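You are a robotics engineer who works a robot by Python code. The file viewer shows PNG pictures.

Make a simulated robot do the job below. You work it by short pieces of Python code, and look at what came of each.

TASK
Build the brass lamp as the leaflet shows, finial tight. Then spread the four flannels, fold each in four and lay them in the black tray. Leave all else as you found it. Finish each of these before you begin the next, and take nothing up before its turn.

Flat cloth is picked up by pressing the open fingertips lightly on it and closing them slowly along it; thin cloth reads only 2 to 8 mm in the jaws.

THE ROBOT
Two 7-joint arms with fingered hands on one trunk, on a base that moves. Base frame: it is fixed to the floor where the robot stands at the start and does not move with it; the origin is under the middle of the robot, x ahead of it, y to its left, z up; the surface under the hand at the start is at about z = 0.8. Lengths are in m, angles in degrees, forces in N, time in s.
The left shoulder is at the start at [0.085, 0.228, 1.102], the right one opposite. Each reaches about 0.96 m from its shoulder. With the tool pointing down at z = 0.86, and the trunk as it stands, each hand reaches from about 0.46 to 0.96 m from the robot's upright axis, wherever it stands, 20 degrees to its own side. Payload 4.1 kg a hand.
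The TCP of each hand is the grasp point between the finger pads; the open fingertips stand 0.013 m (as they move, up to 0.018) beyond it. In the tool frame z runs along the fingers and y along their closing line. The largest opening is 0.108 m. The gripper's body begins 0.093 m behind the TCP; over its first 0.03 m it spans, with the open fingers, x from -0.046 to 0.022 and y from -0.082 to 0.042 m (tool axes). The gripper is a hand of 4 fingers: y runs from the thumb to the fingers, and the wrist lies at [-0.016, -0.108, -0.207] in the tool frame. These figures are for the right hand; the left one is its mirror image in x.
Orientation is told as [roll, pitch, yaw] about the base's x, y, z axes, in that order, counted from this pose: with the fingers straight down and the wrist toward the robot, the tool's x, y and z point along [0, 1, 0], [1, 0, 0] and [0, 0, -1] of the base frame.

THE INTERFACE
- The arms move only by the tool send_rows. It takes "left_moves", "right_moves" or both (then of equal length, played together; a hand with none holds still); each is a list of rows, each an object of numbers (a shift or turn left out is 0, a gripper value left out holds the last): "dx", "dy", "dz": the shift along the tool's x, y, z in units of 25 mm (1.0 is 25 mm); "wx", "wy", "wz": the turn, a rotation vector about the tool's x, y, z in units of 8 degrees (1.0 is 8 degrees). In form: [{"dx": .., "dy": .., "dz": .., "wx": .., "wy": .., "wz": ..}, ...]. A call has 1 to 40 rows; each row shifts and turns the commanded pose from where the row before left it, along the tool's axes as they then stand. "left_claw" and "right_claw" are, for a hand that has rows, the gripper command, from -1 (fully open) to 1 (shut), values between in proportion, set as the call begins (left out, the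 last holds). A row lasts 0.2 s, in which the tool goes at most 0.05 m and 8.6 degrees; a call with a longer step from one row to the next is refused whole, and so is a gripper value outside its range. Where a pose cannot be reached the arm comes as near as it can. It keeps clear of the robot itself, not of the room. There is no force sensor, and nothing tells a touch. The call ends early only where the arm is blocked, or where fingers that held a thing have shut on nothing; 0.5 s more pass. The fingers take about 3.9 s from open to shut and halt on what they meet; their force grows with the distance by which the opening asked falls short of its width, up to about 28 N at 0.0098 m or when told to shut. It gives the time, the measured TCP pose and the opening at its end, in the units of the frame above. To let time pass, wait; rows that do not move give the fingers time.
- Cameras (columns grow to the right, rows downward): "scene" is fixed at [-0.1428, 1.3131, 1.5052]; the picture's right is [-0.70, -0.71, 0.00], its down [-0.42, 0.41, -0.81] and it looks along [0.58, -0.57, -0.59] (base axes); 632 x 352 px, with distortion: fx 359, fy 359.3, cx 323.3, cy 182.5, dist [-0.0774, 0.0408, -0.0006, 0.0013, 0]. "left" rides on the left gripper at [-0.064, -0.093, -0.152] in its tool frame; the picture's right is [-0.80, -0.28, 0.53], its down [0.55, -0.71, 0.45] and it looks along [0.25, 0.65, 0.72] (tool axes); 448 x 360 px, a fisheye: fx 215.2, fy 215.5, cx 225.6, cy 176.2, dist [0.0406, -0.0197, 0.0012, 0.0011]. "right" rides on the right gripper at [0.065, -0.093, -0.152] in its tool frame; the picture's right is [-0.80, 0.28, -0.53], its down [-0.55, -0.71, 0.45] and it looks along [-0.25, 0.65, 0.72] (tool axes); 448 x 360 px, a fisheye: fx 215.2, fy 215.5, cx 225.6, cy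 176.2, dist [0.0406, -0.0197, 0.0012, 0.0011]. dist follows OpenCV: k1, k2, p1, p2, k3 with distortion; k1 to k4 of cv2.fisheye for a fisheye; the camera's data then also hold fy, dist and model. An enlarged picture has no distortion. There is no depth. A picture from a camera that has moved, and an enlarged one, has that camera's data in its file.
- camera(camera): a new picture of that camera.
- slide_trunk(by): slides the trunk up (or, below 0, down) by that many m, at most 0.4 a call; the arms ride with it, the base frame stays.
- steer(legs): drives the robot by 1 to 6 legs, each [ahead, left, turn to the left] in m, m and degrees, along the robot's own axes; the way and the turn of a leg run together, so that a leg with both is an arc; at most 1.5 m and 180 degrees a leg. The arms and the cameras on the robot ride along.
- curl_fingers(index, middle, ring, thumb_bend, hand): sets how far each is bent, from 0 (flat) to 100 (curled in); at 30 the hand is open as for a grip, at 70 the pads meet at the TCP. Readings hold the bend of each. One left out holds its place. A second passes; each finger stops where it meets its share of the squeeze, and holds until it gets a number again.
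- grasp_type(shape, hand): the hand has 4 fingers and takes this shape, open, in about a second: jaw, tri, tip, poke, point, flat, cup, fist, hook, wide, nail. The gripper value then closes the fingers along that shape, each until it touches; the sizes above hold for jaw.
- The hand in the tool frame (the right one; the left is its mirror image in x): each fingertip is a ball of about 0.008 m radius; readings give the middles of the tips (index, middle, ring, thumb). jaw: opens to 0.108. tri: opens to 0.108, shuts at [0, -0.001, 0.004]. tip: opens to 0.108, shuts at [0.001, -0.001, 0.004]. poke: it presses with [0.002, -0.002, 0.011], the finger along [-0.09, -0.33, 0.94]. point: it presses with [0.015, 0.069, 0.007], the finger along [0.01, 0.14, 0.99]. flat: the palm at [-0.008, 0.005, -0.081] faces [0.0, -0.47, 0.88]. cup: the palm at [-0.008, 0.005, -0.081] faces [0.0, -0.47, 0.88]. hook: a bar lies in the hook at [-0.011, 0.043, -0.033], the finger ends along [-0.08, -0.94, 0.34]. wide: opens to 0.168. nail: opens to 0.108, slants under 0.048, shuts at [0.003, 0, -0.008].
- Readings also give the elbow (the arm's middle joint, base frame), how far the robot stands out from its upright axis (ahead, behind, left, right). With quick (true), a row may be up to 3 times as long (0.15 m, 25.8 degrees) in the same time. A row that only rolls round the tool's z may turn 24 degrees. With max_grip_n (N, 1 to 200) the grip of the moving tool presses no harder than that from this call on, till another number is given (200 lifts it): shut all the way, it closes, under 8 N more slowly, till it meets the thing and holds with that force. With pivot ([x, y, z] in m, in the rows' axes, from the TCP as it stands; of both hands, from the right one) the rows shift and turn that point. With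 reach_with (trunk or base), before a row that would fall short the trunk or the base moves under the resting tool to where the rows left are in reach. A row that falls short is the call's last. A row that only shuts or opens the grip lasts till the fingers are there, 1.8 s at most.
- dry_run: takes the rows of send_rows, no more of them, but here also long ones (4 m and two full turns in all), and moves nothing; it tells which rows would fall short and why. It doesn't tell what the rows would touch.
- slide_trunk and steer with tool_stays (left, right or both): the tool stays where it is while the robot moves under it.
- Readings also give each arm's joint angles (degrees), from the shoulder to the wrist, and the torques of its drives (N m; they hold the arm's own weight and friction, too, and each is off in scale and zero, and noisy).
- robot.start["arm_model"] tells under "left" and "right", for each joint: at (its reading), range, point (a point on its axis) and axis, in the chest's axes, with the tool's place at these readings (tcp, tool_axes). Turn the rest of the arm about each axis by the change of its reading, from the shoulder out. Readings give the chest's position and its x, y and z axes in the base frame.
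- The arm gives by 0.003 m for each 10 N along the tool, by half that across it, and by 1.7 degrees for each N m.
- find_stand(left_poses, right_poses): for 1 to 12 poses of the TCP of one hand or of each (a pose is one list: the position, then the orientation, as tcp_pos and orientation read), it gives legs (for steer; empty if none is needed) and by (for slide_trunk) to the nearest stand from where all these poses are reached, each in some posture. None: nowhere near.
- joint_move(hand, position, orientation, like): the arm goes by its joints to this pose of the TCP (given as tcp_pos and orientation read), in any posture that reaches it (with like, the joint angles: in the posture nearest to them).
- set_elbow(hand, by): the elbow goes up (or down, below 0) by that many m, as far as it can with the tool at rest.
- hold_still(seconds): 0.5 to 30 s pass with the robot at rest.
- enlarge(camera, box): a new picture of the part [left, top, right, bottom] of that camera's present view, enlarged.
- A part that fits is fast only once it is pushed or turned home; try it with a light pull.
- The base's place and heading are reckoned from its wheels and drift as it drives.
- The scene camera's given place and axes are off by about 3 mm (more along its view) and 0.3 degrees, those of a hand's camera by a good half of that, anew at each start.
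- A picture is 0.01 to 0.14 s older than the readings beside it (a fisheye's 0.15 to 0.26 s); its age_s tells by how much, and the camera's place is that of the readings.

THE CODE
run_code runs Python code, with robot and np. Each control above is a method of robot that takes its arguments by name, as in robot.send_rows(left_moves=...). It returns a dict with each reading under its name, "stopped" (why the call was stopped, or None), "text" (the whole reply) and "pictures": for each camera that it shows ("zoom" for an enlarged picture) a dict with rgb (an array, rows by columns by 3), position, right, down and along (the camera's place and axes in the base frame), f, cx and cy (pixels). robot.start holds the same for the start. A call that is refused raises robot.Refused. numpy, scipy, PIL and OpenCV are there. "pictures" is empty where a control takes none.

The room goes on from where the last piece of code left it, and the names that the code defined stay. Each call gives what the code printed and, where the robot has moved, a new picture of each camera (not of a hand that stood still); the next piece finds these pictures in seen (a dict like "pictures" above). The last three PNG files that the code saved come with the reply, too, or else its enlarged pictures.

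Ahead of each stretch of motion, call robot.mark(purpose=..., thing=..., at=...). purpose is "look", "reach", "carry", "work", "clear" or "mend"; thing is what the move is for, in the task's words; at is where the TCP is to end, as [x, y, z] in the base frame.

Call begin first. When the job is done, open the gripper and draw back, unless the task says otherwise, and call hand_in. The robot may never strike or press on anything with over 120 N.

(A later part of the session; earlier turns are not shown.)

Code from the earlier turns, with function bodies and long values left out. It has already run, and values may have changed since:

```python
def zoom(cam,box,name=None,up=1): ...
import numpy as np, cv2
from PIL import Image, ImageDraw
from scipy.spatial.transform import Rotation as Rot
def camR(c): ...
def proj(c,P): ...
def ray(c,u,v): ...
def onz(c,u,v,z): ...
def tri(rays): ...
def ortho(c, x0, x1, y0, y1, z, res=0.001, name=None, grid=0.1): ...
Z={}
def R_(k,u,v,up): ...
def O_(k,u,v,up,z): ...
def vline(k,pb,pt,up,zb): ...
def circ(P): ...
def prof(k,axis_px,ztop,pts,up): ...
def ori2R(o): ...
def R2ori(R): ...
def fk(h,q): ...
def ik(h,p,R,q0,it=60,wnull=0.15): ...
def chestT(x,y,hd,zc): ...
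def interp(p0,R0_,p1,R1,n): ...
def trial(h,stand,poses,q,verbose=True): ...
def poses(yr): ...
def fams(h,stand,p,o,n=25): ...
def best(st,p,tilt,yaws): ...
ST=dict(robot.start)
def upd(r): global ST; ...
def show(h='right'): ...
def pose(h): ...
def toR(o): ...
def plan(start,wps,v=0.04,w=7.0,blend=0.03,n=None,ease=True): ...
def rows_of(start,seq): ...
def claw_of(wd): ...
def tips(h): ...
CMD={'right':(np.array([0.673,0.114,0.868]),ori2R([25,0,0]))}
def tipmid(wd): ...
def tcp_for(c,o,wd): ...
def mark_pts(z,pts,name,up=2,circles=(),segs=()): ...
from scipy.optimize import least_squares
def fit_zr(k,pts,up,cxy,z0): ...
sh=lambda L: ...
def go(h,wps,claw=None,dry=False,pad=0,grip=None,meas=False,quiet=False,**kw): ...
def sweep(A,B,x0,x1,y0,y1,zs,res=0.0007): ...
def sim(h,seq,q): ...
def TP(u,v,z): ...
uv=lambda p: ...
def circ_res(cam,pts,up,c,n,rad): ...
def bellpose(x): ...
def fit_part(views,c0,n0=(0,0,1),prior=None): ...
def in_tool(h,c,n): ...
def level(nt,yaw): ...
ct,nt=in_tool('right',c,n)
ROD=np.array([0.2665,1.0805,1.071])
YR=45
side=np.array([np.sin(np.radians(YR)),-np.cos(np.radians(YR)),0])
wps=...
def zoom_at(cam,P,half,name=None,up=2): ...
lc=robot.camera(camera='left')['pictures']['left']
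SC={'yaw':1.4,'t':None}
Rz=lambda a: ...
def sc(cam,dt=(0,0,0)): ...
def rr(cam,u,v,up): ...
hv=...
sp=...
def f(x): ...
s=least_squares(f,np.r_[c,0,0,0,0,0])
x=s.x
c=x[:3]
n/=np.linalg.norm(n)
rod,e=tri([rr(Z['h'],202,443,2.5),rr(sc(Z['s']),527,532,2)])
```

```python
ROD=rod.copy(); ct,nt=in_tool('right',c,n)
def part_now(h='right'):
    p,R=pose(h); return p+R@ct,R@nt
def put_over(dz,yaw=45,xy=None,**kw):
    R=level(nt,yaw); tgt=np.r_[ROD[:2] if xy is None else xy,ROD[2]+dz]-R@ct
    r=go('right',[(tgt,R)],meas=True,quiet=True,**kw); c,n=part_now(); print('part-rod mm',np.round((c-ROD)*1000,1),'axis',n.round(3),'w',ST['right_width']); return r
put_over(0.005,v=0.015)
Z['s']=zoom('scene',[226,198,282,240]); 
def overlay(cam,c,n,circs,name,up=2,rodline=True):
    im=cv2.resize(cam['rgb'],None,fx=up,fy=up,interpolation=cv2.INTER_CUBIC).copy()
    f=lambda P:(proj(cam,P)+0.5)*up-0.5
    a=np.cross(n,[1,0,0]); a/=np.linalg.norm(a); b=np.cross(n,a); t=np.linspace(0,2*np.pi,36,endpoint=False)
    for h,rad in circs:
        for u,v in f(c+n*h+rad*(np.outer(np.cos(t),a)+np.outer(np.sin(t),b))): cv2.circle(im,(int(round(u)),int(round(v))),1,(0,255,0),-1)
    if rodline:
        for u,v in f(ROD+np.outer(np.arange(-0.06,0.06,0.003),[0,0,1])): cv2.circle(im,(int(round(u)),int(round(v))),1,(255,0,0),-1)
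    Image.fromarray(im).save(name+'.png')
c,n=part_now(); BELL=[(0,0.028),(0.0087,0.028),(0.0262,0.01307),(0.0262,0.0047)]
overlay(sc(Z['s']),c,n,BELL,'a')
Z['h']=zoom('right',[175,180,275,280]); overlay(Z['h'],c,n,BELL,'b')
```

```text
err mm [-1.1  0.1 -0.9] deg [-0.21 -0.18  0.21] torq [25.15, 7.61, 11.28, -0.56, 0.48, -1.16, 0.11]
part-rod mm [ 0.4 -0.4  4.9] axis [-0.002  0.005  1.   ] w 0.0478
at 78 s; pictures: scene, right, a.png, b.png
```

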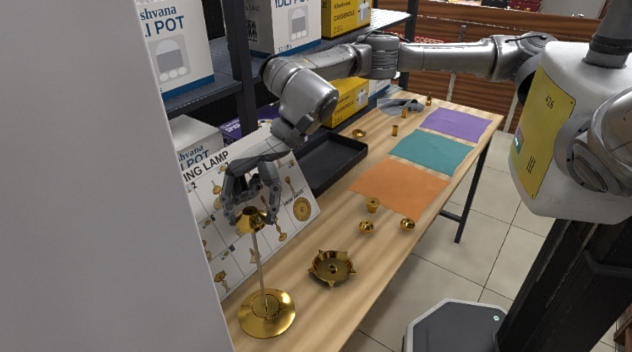

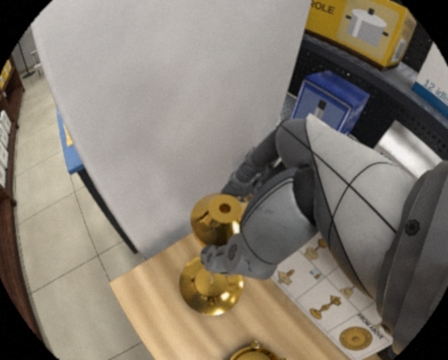

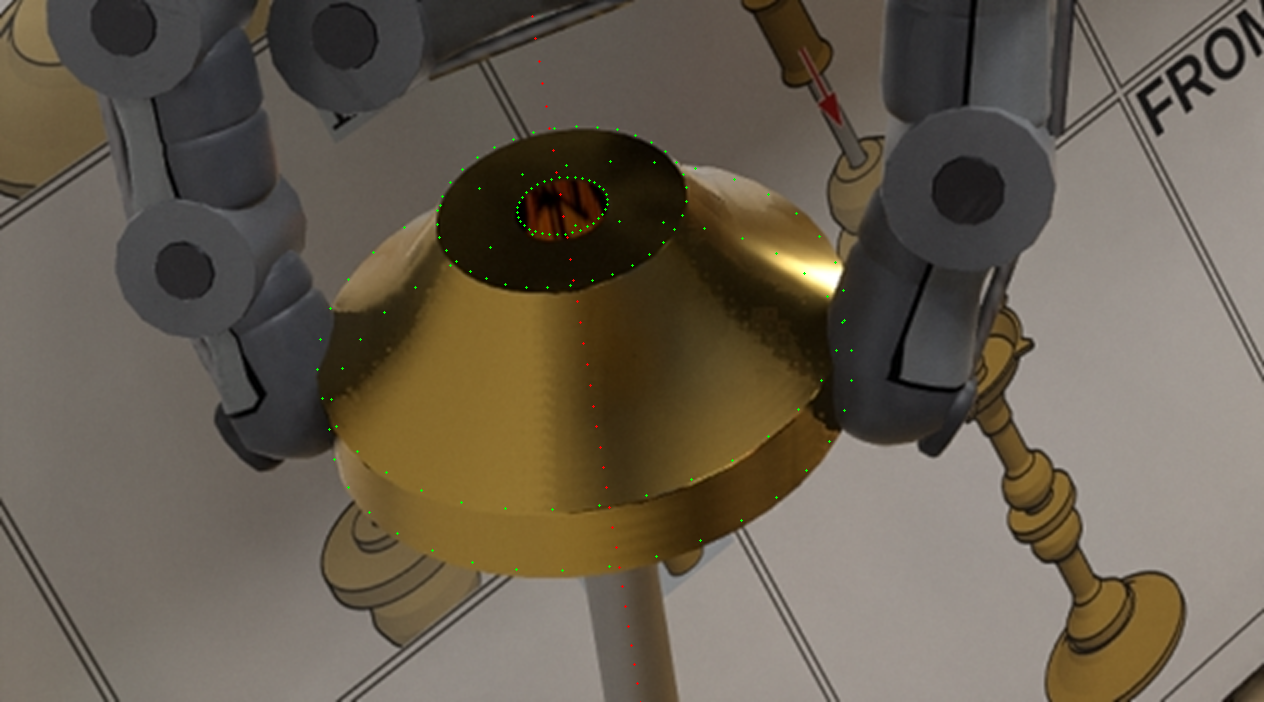

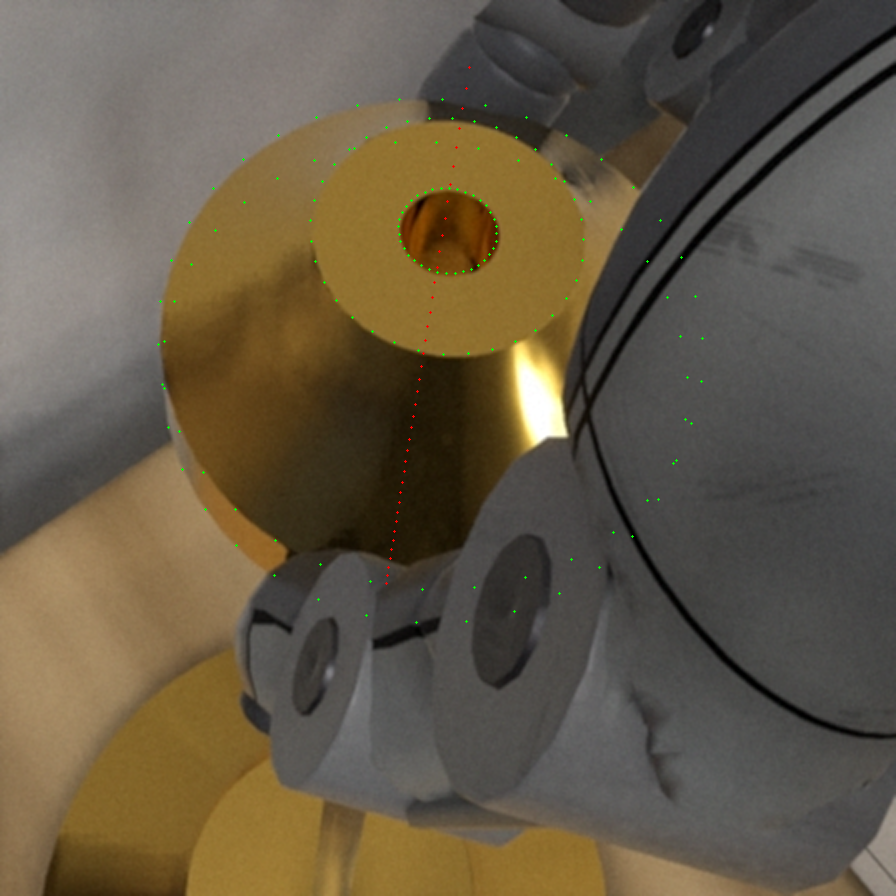

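```python
put_over(-0.006,v=0.004)
c,n=part_now()
Z['s']=zoom('scene',[226,202,282,244]); overlay(sc(Z['s']),c,n,BELL,'a')
```

```text
err mm [-1.1  0.4 -0.6] deg [-0.27  0.08  0.3 ] torq [24.96, 6.38, 11.12, -0.44, 0.44, -1.21, 0.11]
part-rod mm [-0.   0.4 -5.6] axis [0.005 0.001 1.   ] w 0.0478
at 79 s; pictures: scene, right, a.png
```

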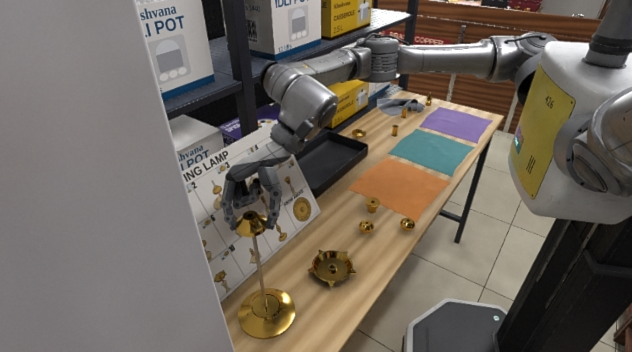

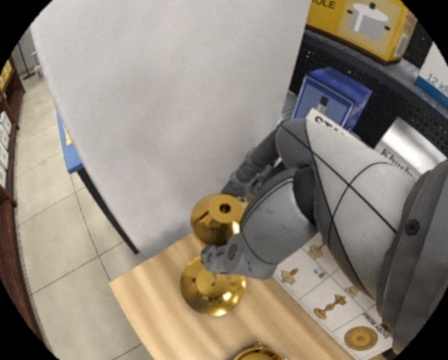

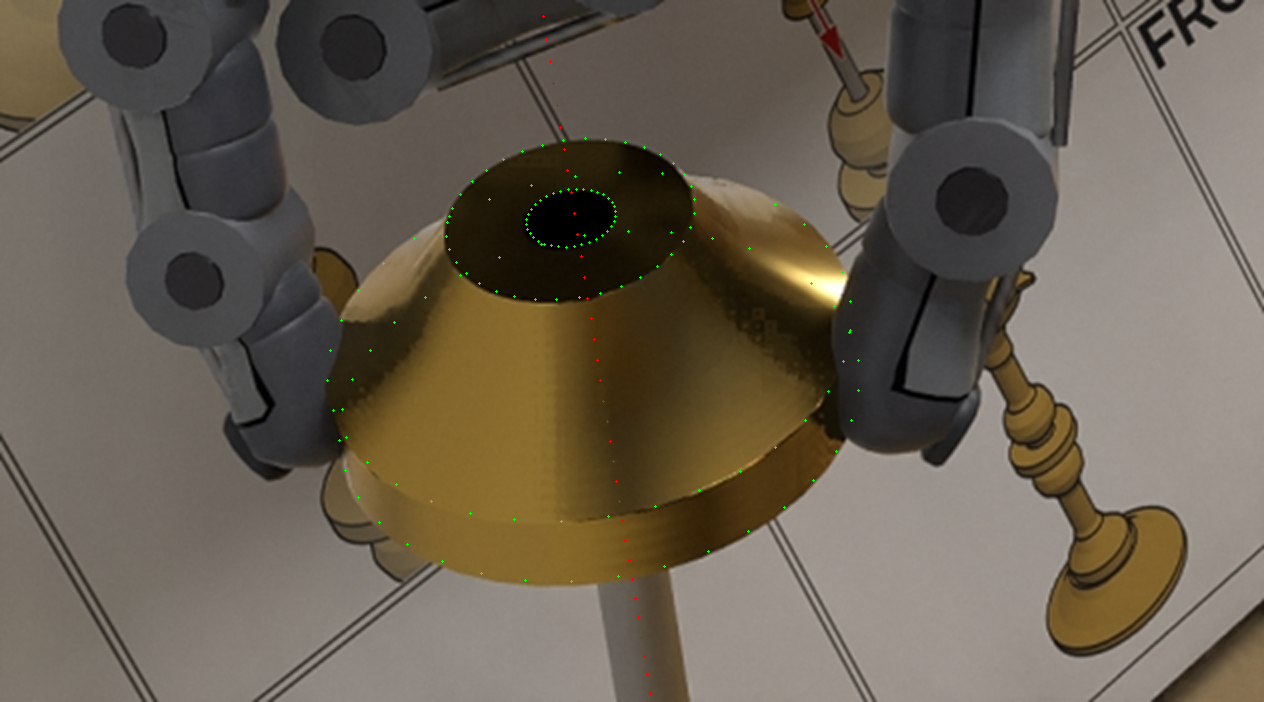

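```python
def slide_to(zb,v=0.025,**kw):
    c,n=part_now(); d=np.r_[ROD[:2]-c[:2],zb-c[2]]
    r=go('right',[(CMD['right'][0]+d,None)],v=v,quiet=True,**kw); c,n=part_now(); print('part-rod mm',np.round((c-ROD)*1000,1),'z %.4f'%c[2],'w',ST['right_width'])
slide_to(ROD[2]-0.075,v=0.018)
Z['s']=zoom('scene',[205,190,315,270],'a',2)
Z['h']=zoom('right',[150,80,330,260],'b',2)
```

```text
err mm [-1.3  0.4 -0.7] deg [ 0.01 -0.2  -0.2 ] torq [25.97, 5.79, 11.38, 0.42, 0.52, -1.0, 0.15]
part-rod mm [ -0.2   0.1 -75.1] z 1.0003 w 0.0478
at 80 s; pictures: scene, right, a.png, b.png
```

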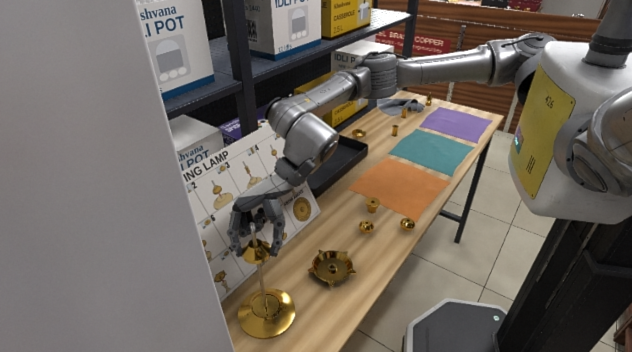

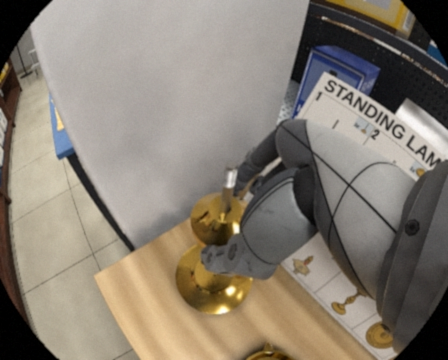

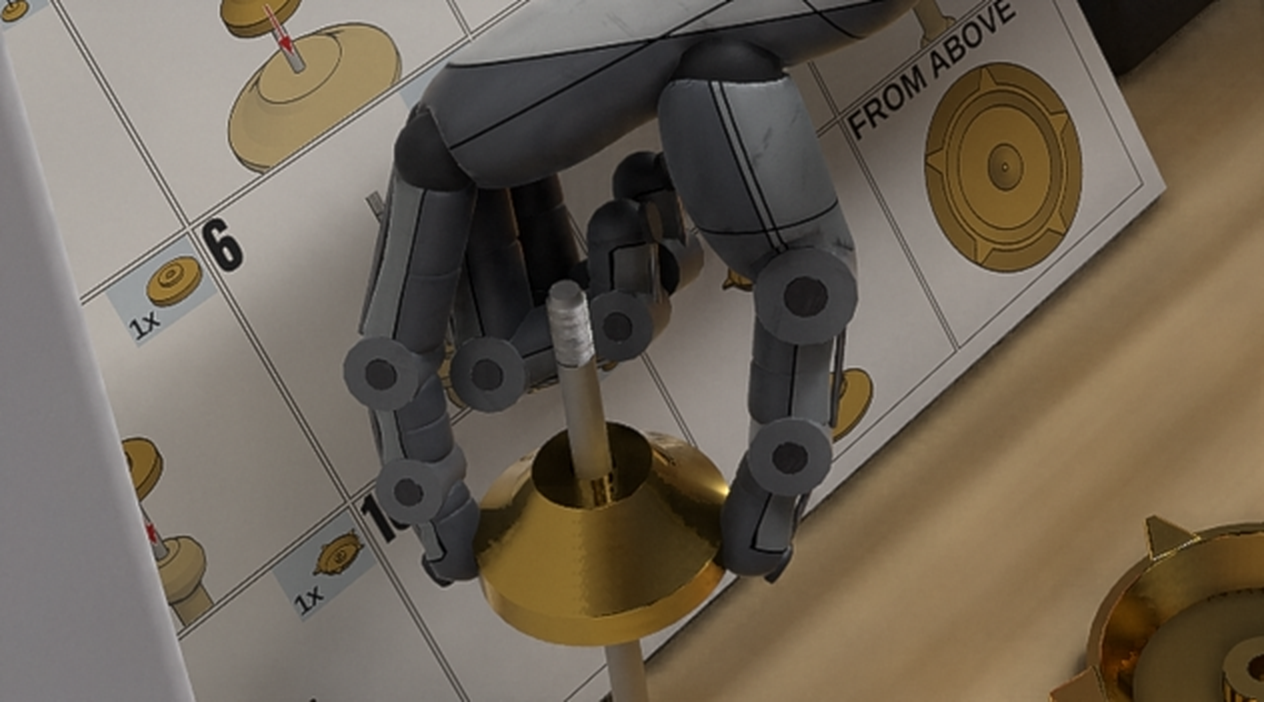

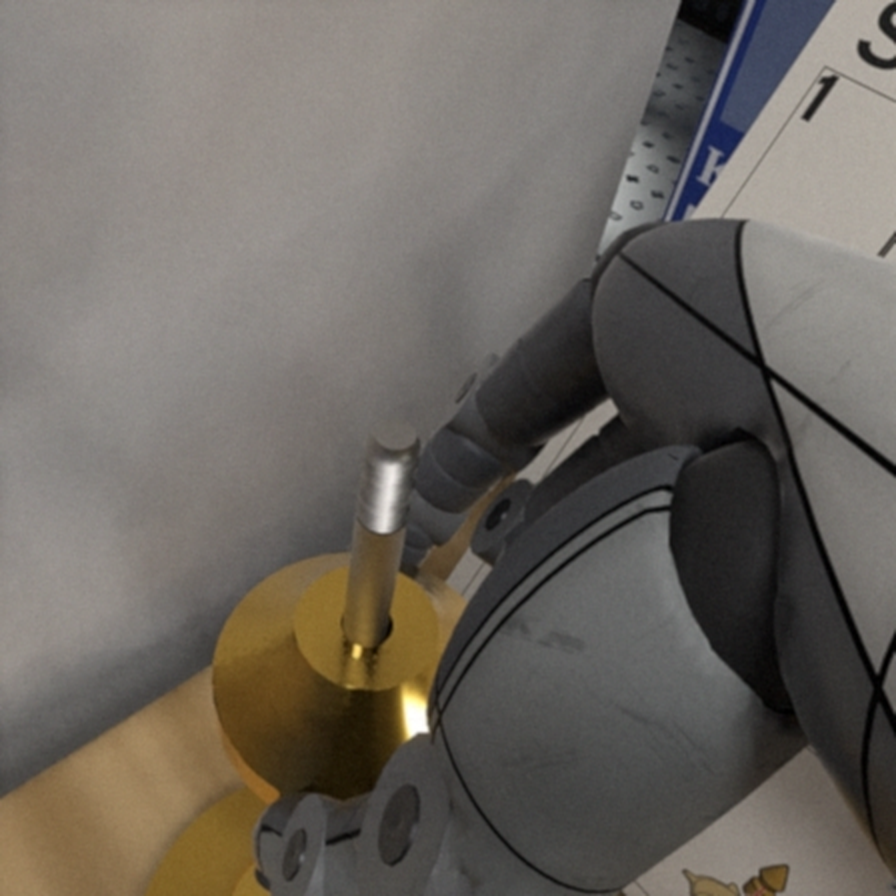

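```python
slide_to(0.835,v=0.025)
Z['s']=zoom('scene',[220,260,320,335],'a',2)
Z['h']=zoom('right',[150,150,290,290],'b',2)
```

```text
err mm [-0.6  0.3 -0.2] deg [ 0.08 -0.27 -0.1 ] torq [23.29, 1.66, 8.27, 1.34, 0.58, -0.5, 0.03]
part-rod mm [   0.7   -0.1 -240. ] z 0.8355 w 0.048
at 83 s; pictures: scene, right, a.png, b.png
```

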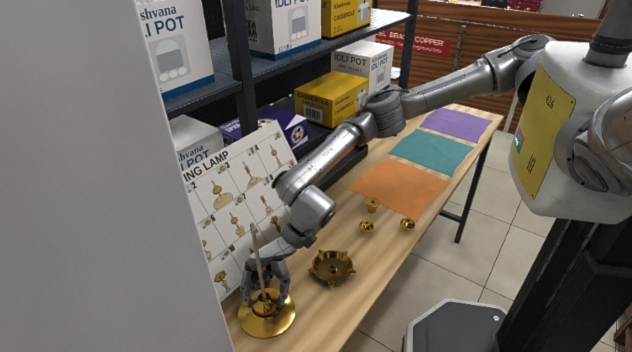

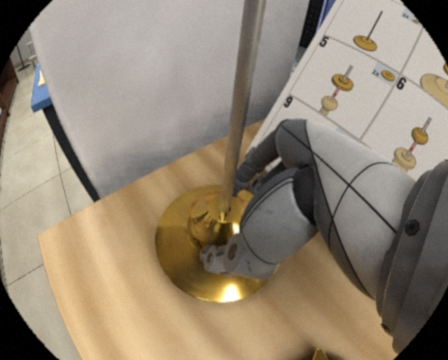

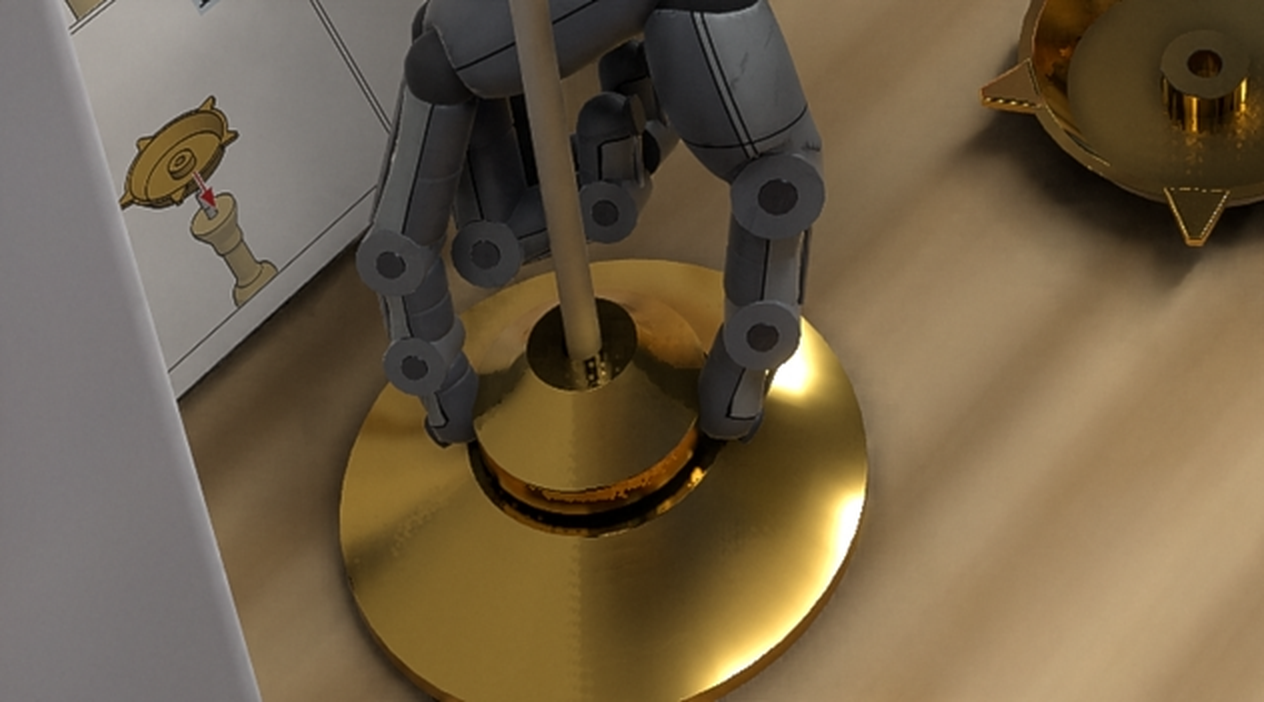

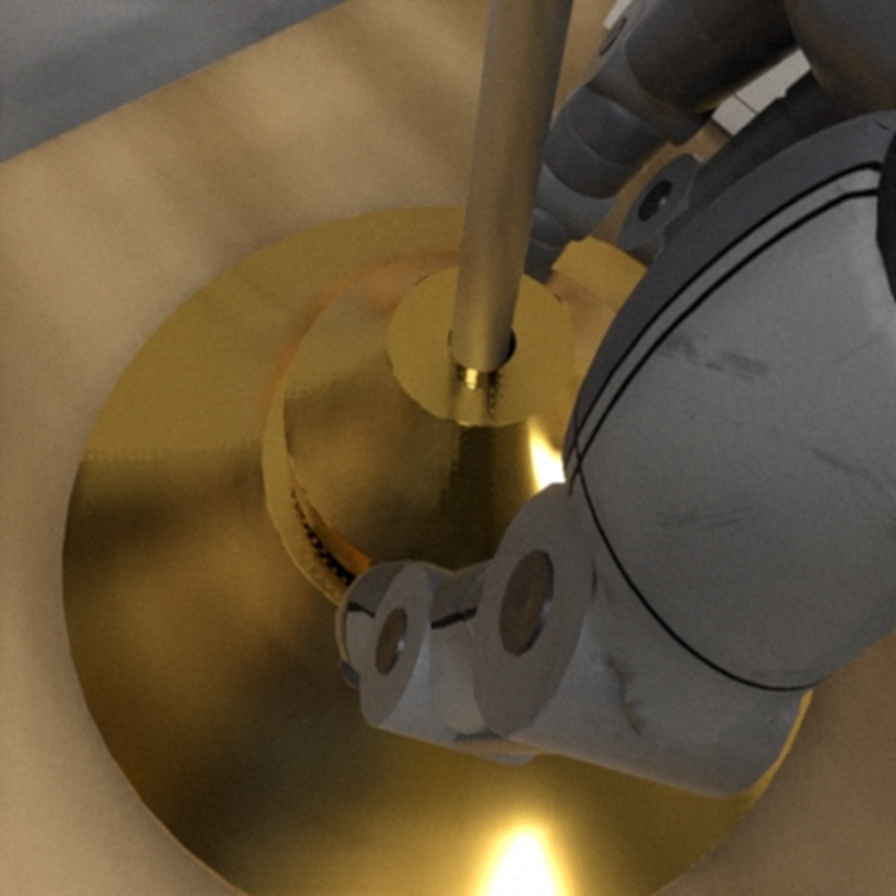

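```python
slide_to(0.8325,v=0.01)
def leave(wd,back=0.05):
    robot.mark(purpose='clear',thing='brass lamp',at=list(CMD['right'][0]-CMD['right'][1][:,2]*back))
    go('right',[(CMD['right'][0],None)],claw=claw_of(wd),quiet=True)
leave(0.074)
p,R=CMD['right']
Z['s']=zoom('scene',[220,260,320,335],'a',2)
TUBE1=np.array([0.5947,0.2142]); o=[25,0,-40]; T=tcp_for([*TUBE1,0.8245],o,0.021)
robot.mark(purpose='reach',thing='first tube (step 3)',at=list(T))
w1=p-R[:,2]*0.05+side*0.02
wps=[(w1,None),([0.34,0.90,0.95],[25,0,32]),([0.43,0.66,0.96],[25,0,0]),([0.55,0.36,0.93],[25,0,-32]),(T+[0,0,0.06],o),(T,o)]
go('right',wps,dry=True,v=0.04,blend=0.03)
print(sim('right',[('',(-0.078,0.473,35.2,1.2208),p_,o_ if o_ else [27,0,45]) for p_,o_ in wps],np.array(ST['right_joint angles'])))
```

```text
err mm [-0.1 -0.2  2.5] deg [ 0.22 -0.27 -0.2 ] torq [20.33, 0.02, 6.27, 1.3, 0.66, 0.03, -0.09]
part-rod mm [   0.5   -0.5 -240.3] z 0.8352 w 0.0484
err mm [-0.7 -0.5 -0.4] deg [ 0.01 -0.2  -0.2 ] torq [22.96, 2.06, 8.52, 0.82, 0.54, -0.68, 0.0]
27 rows: every row is in reach
right fingertips at the last pose, as now bent (base frame): [[0.629, 0.185, 0.823], [0.571, 0.192, 0.87], [0.556, 0.179, 0.871], [0.557, 0.239, 0.823]]
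 [  80.    9.  -81.   60. -125.   40.  -99.] e0.000 m32 el [0.4  0.59 1.16] j5 [0.41 0.7  1.13] wr [0.31 0.9  1.06]
 [  85.   31.  -83.  100. -134.   62.  -68.] e0.000 m30 el [0.48 0.49 1.23] j5 [0.45 0.6  1.21] wr [0.3  0.76 1.13]
 [  82.   59.  -86.  132. -139.   84.  -38.] e0.000 m12 el [0.51 0.31 1.27] j5 [0.48 0.42 1.24] wr [0.32 0.56 1.14]
 [  64.  101.  -89.  136. -146.   69.  -33.] e0.000 m8 el [0.4  0.06 1.31] j5 [0.44 0.15 1.26] wr [0.4  0.33 1.11]
 [  49.  111.  -89.  123. -154.   49.  -29.] e0.000 m10 el [0.35 0.03 1.34] j5 [0.41 0.08 1.26] wr [0.45 0.2  1.07]
 [  38.  103.  -83.  119. -162.   51.  -22.] e0.000 m2 el [0.38 0.04 1.29] j5 [0.43 0.09 1.21] wr [0.45 0.2  1.01]
[  37.6239  102.7614  -83.4998  119.4095 -162.1319   50.9456  -21.67  ]
at 85 s; pictures: scene, right, a.png
```

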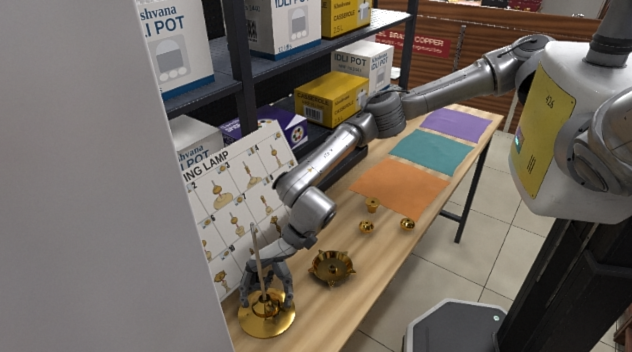

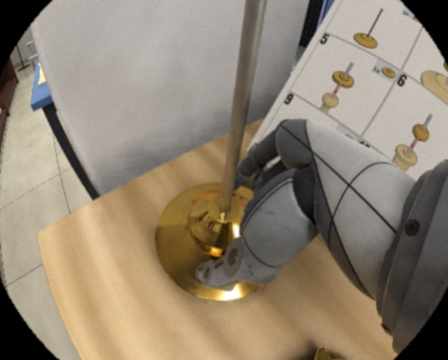

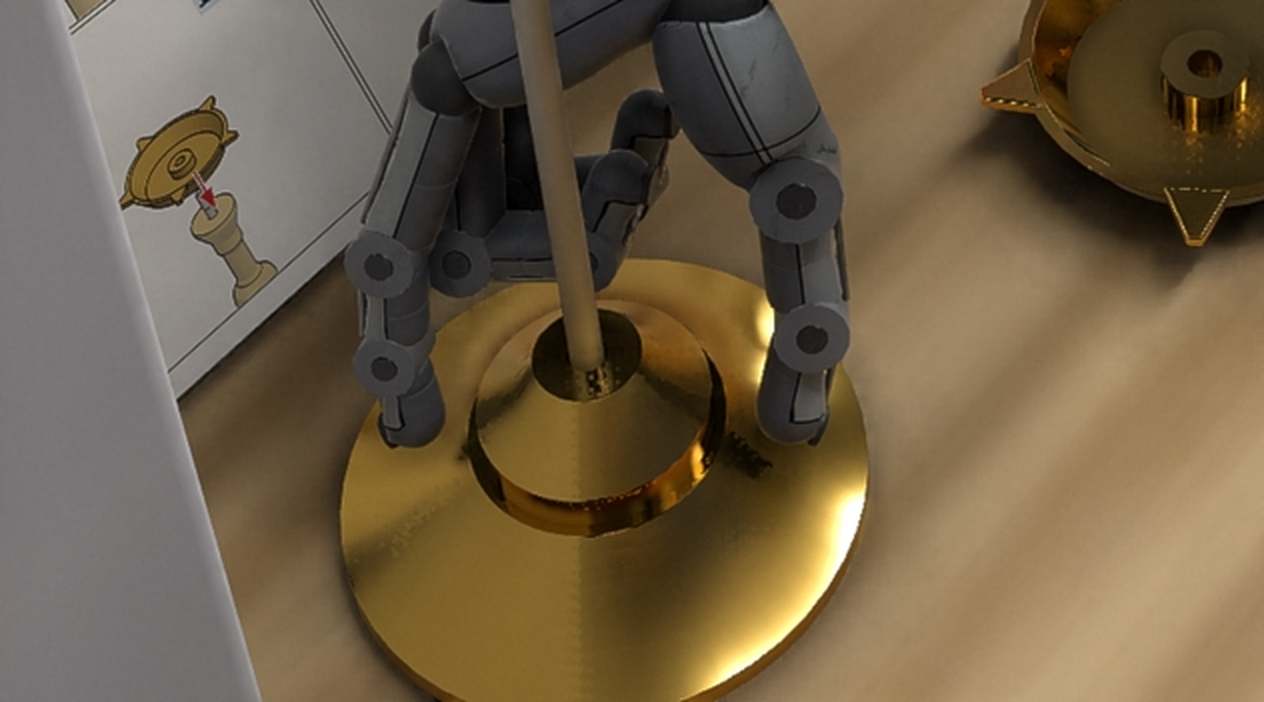

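```python
S1=(-0.078,0.473,35.2,1.2208)
def simw(wps,h='right',st=None):
    st=st or S1; c,Rc=chestT(*st); q=np.array(ST[h+'_joint angles']); seq=plan(CMD[h],wps); worst=(999,)
    for i,(p_,R_) in enumerate(seq):
        q,e,m=ik(h,Rc.T@(p_-c),Rc.T@R_,q,it=14,wnull=0.05)
        if m<worst[0]: worst=(round(m),i,q.round())
    P=fk(h,q)[2]@Rc.T+c; print('worst',worst,'end',q.round(),'e%.3f'%e,'el',P[3].round(2),'wr',P[5].round(2))
o=[25,0,-15]; T=tcp_for([*TUBE1,0.8245],o,0.021)
BACK=[([0.345,0.92,0.97],[25,0,38]),([0.44,0.74,1.0],[25,0,24]),([0.57,0.50,0.99],[25,0,4])]
wps=[(w1,None)]+BACK+[(T+[0.01,0.03,0.08],o),(T+[0,0,0.04],o),(T,o)]
simw(wps)
r=go('right',wps,claw=claw_of(0.05),v=0.04,blend=0.025)
print(tips('right')[[0,3]])
Z['h']=zoom('right',[165,150,285,270],'a',2)
```

```text
worst (1, 25, array([  46.,  113.,  -90.,  118., -163.,   24.,  -40.])) end [  25.  107.  -74.  116. -163.   28.  -28.] e0.080 el [0.36 0.03 1.31] wr [0.45 0.16 1.01]
err mm [-0.4 -0.2 -0. ] deg [ 0.12 -0.34  0.1 ] torq [1.44, 13.5, 9.33, -0.48, 0.38, -0.36, 0.01]
t 92.6 right pos [0.5939, 0.2125, 0.8281] ori [25.2, -0.3, -14.9] w 0.0486 bend [51.0, 93.0, 95.0, 52.0]
  tips [[-0.0005, 0.0319, 0.0045], [-0.0107, -0.0043, -0.0516], [-0.0273, -0.0076, -0.0592], [-0.0031, -0.0328, 0.002]]
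  q [-41.2, 82.2, 10.7, 105.2, -137.4, 26.5, -91.2] elbow [0.255, -0.042, 1.197] chest [-0.0781, 0.4723, 1.2203]
[[0.6251 0.2057 0.824 ]
 [0.5617 0.219  0.8248]]
at 93 s; pictures: scene, right, a.png
```

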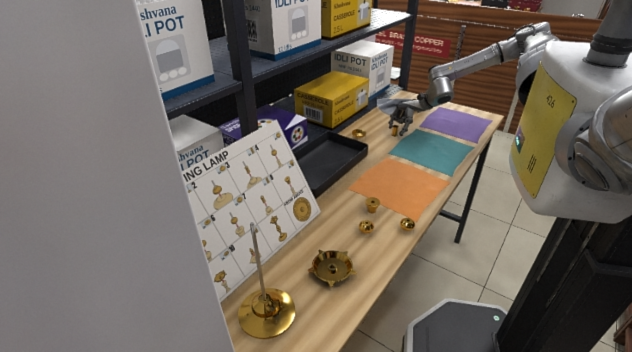

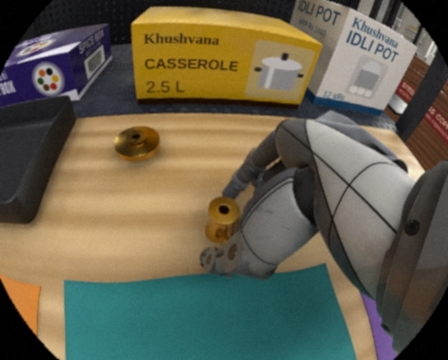

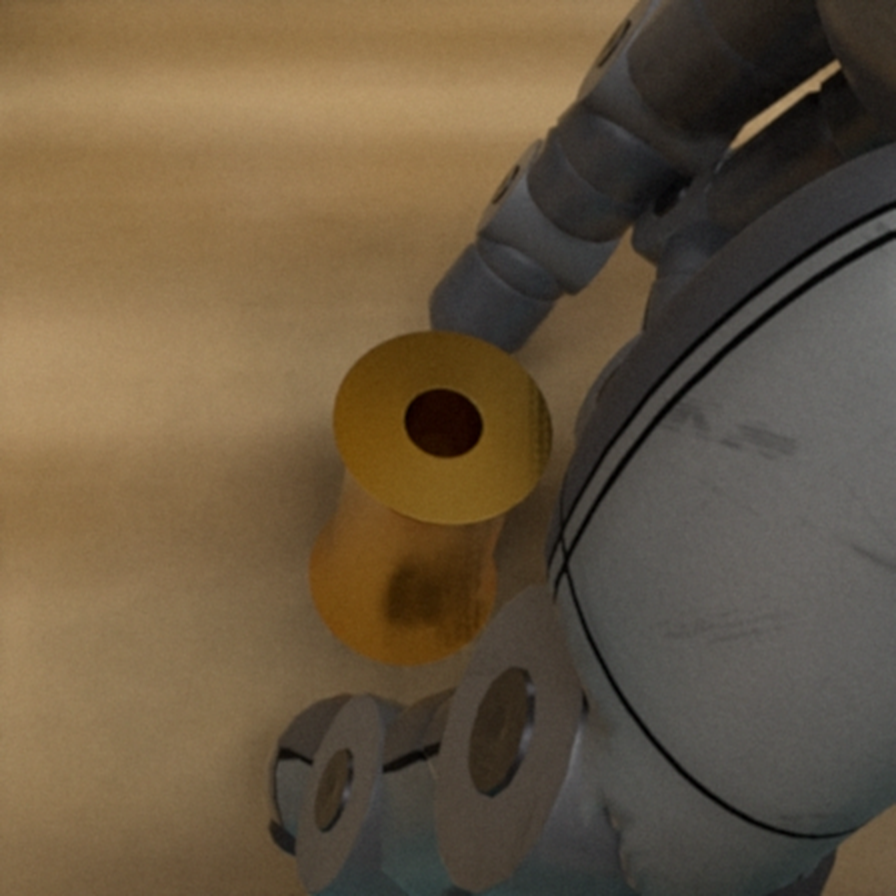

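```python
def fit_up(cam,up,cs,z0,c0):
    # part standing upright on z0: fit x,y (and optionally z)
    def f(x):
        out=[]
        for h,rad,pts in cs: out+=circ_res(cam,pts,up,np.array([x[0],x[1],x[2]+h]),np.array([0,0,1.]),rad)
        return out+[(x[2]-z0)*0.1]
    s=least_squares(f,[c0[0],c0[1],z0]); return s.x,np.abs(s.fun).max()
c,e=fit_up(Z['h'],2,[(0.041,0.01307,[(333,420),(432,331),(552,432),(455,525),(365,490),(520,368)]),(0,0.01307,[(309,575),(340,645),(403,666),(465,645),(497,585)])],0.8005,TUBE1); print(c,e,O_('h',444,423,2,0.8415))
def grab(cxy,zc,o,wd,grip=12,pad=4):
    T=tcp_for([cxy[0],cxy[1],zc],o,wd); p,_=pose('right'); d=T-p; print('shift mm',(d*1000).round(1))
    r=go('right',[(CMD['right'][0]+d,None)],claw=1,grip=grip,pad=pad,quiet=True); print('w',ST['right_width'],'tips',tips('right')[[0,3]].round(4).tolist())
grab(O_('h',444,423,2,0.8415),0.8245,o,0.021)
Z['h']=zoom('right',[165,150,285,270],'a',2)
```

```text
[0.595  0.2132 0.8014] 0.0002703077327086238 [0.5956 0.213  0.8415]
shift mm [ 1.3 -1.   0. ]
err mm [-0.7 -0.6 -0.4] deg [ 0.02 -0.32  0.1 ] torq [0.86, 14.3, 9.5, -0.14, 0.36, -0.39, -0.01]
w 0.0126 tips [[0.6086, 0.2107, 0.823], [0.5757, 0.217, 0.8244]]
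at 94 s; pictures: scene, right, a.png
```

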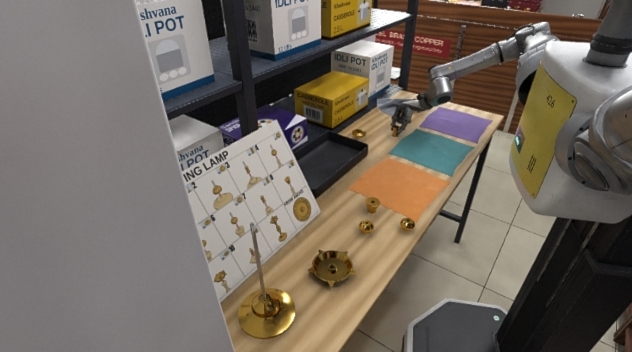

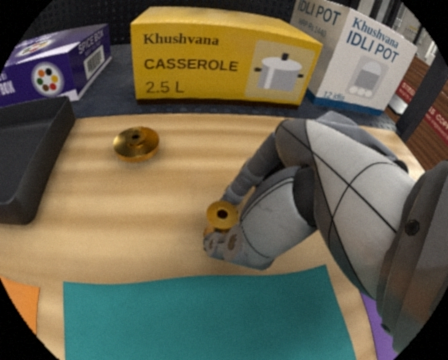

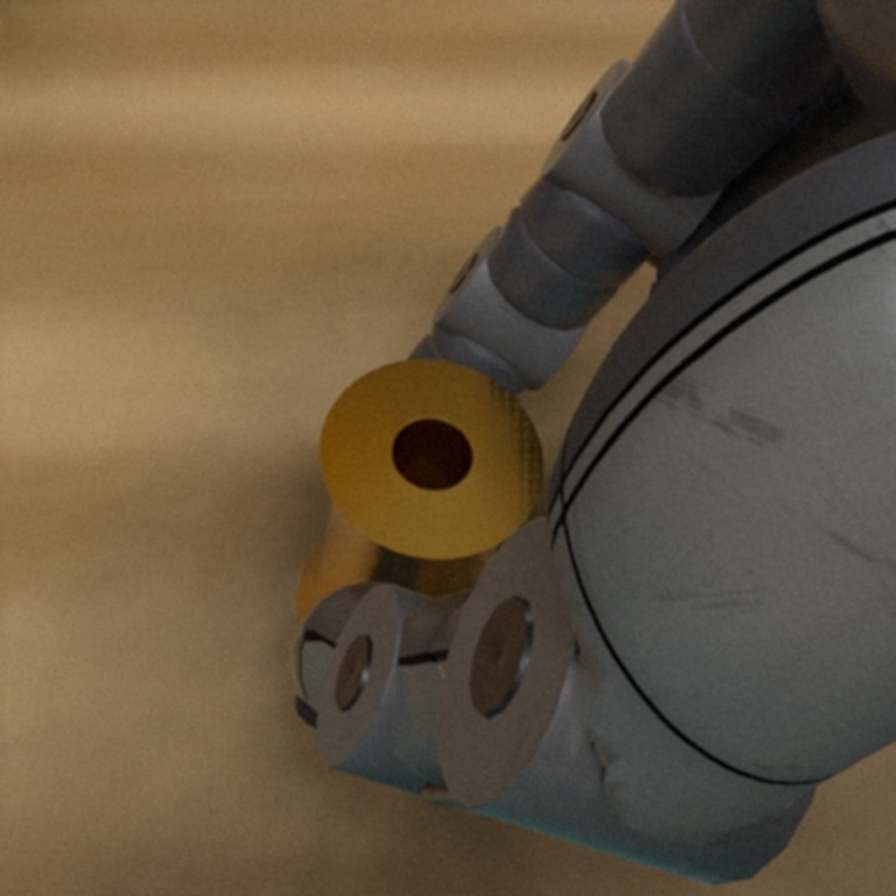

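```python
c=O_('h',432,454,2,0.8415)-[0,0,0.041]; ct,nt=in_tool('right',c,np.array([0,0,1.])); print(ct,nt)
robot.mark(purpose='carry',thing='first tube (step 3)',at=[0.276,1.082,0.885])
def carry_to_rod(pre,dz=0.008,**kw):
    R=level(nt,YR); end=ROD+[0,0,dz]-R@ct
    wps=[(p_,level(nt,y_)) for p_,y_ in pre]+[([0.345,0.97,end[2]+0.02],level(nt,40)),(end+[0.008,-0.012,0.012],R),(end,R)]
    r=go('right',wps,v=0.04,blend=0.025,**kw)
    c,n=part_now(); print('part-rod mm',np.round((c-ROD)*1000,1))
    Z['h']=zoom('right',[185,180,265,260],'a',2.5)
    Z['s']=zoom('scene',[222,190,284,238],'b',2)
p,_=CMD['right']
carry_to_rod([(p+[0,0,0.05],-15),([0.60,0.30,0.95],-10),([0.57,0.50,1.03],4),([0.45,0.76,1.10],24)])
```

```text
[-0.0108 -0.0033  0.025 ] [ 0.4242  0.0052 -0.9056]
err mm [-2.  -0.2 -1.5] deg [ 0.07 -0.21  0.2 ] torq [23.83, 5.11, 9.55, 1.32, 0.42, -0.76, 0.08]
t 101.6 right pos [0.2771, 1.0833, 1.1092] ori [25.0, -0.5, 45.2] w 0.0131 bend [66.0, 100.0, 100.0, 63.0]
  tips [[0.0021, 0.0116, 0.005], [-0.009, -0.0032, -0.063], [-0.0266, -0.005, -0.0716], [-0.0007, -0.0179, 0.0029]]
  q [86.1, 5.9, -47.1, 64.4, -130.5, 71.6, -112.9] elbow [0.38, 0.624, 1.208] chest [-0.078, 0.4768, 1.2211]
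part-rod mm [-1.9 -0.2  6.5]
at 102 s; pictures: scene, right, a.png, b.png
```

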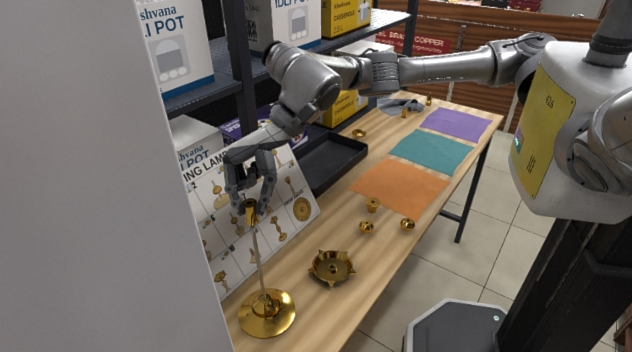

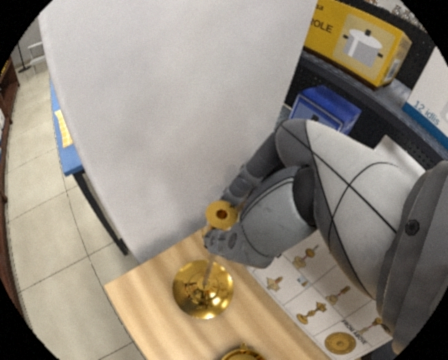

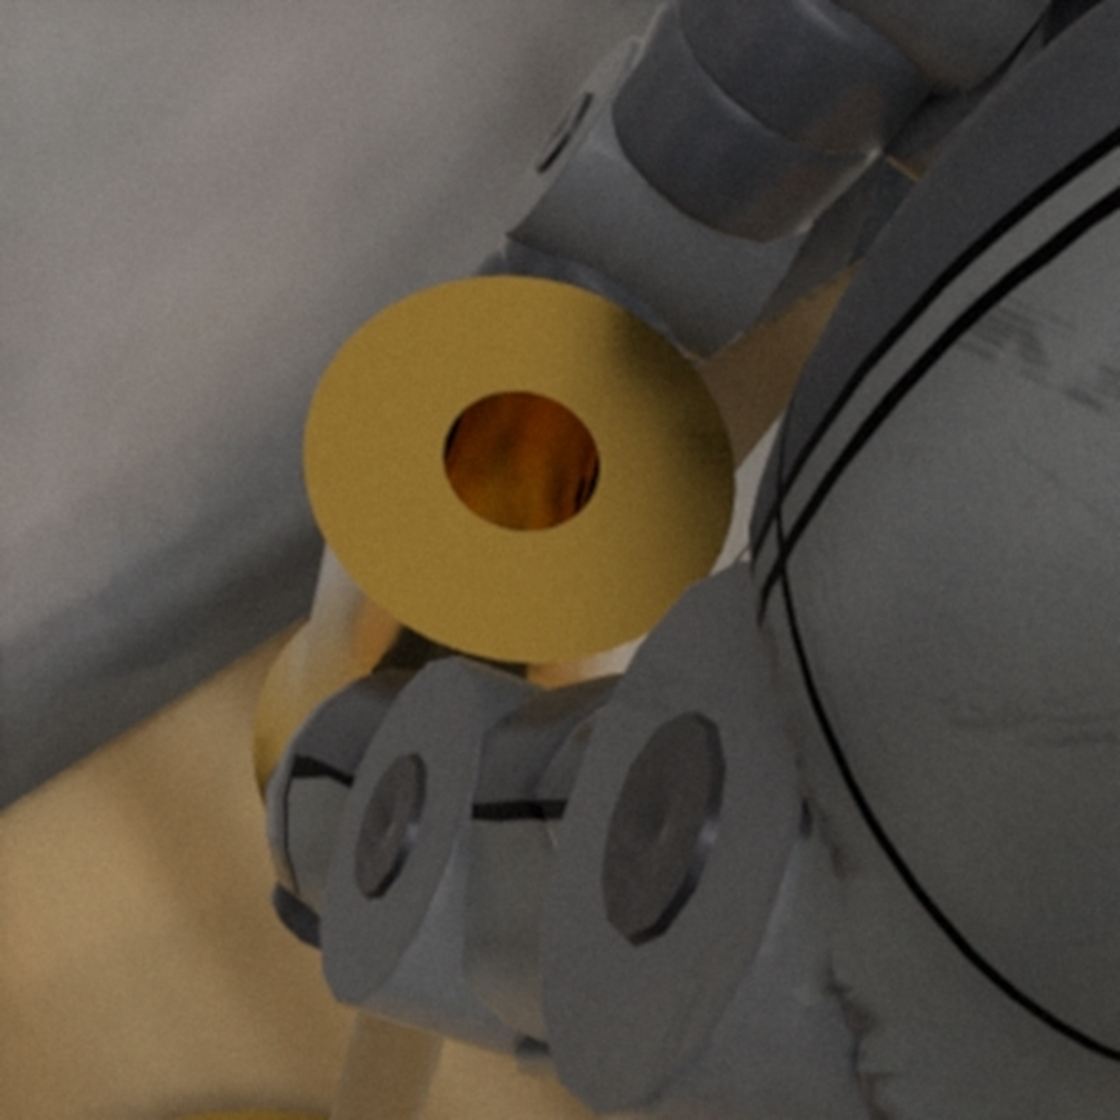

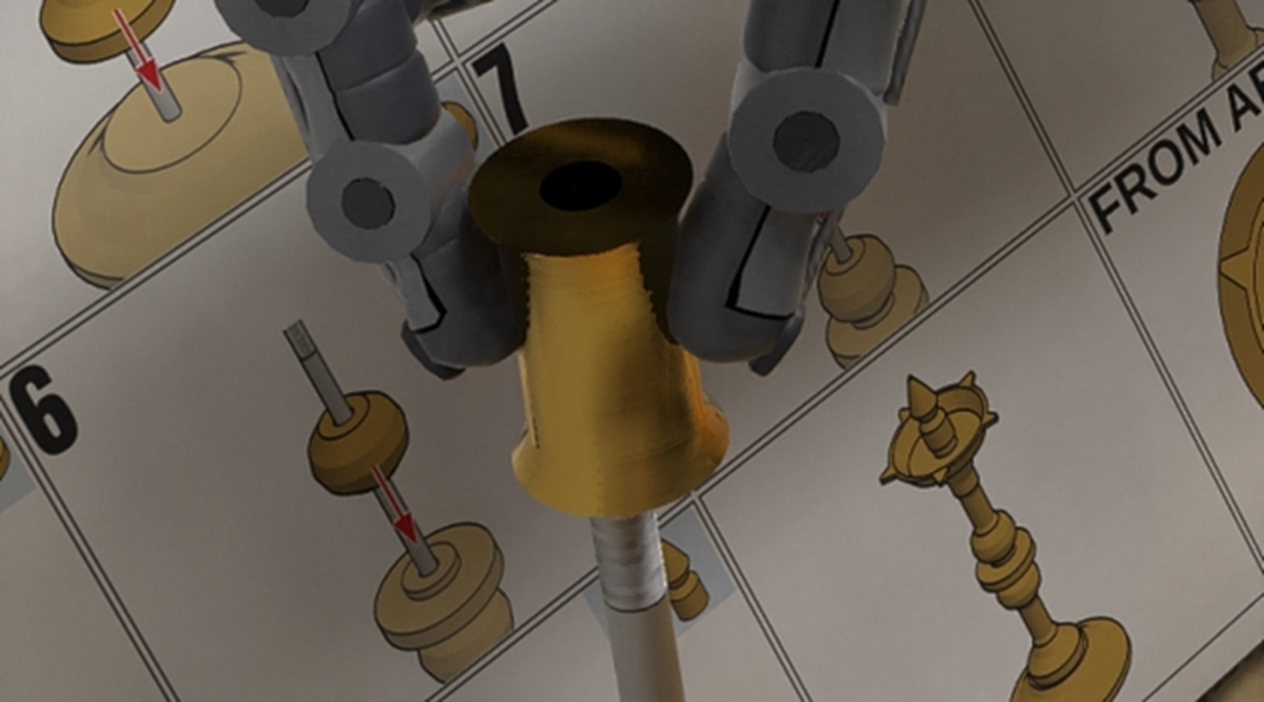

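```python
def rod_off(cam,up,pts):
    out=[]
    for u,v in pts:
        o,d=rr(cam,u,v,up); dd=d[:2]/np.linalg.norm(d[:2]); w=(ROD-o)[:2]; out.append(round(1000*float(dd[0]*w[1]-dd[1]*w[0]),1))
    return out
def refit(hcs,scs,circs):
    global ct,nt
    c0,n0=part_now()
    c,n,e=fit_part([(Z['h'],2.5,hcs),(sc(Z['s']),2,scs)],c0,n0)
    print('res mm %.2f'%(e*1000),'part-rod mm',((c-ROD)*1000).round(1),'axis',n.round(3)); ct,nt=in_tool('right',c,n); print(ct,nt)
    overlay(sc(Z['s']),c,n,circs,'b'); overlay(Z['h'],c,n,circs,'a',2.5)
TUBE=[(0,0.01307),(0.0405,0.01307),(0.0405,0.0047)]
refit([(0.0405,0.01307,[(304,450),(500,275),(735,485),(535,664),(370,600),(670,340),(360,325)]),(0.0405,0.0047,[(444,458),(520,390),(600,463),(525,531)]),(0,0.01307,[(252,740),(275,660),(262,795)])],
      [(0.0405,0.01307,[(469,198),(600,118),(693,173),(565,254),(520,137),(660,222)]),(0,0.01307,[(512,460),(540,500),(605,517),(690,492),(729,436)])],TUBE)
print('rod off scene',rod_off(sc(Z['s']),2,[(636,600),(651,695)]),'hand',rod_off(Z['h'],2.5,[(395,1035),(376,1110)]))
```

```text
res mm 0.73 part-rod mm [-3.2  0.1  9.4] axis [ 0.011 -0.016  1.   ]
[-0.0085 -0.004   0.0228] [ 0.4049  0.0049 -0.9143]
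rod off scene [0.3, 0.3] hand [0.1, 0.3]
at 102 s; pictures: b.png, a.png
```

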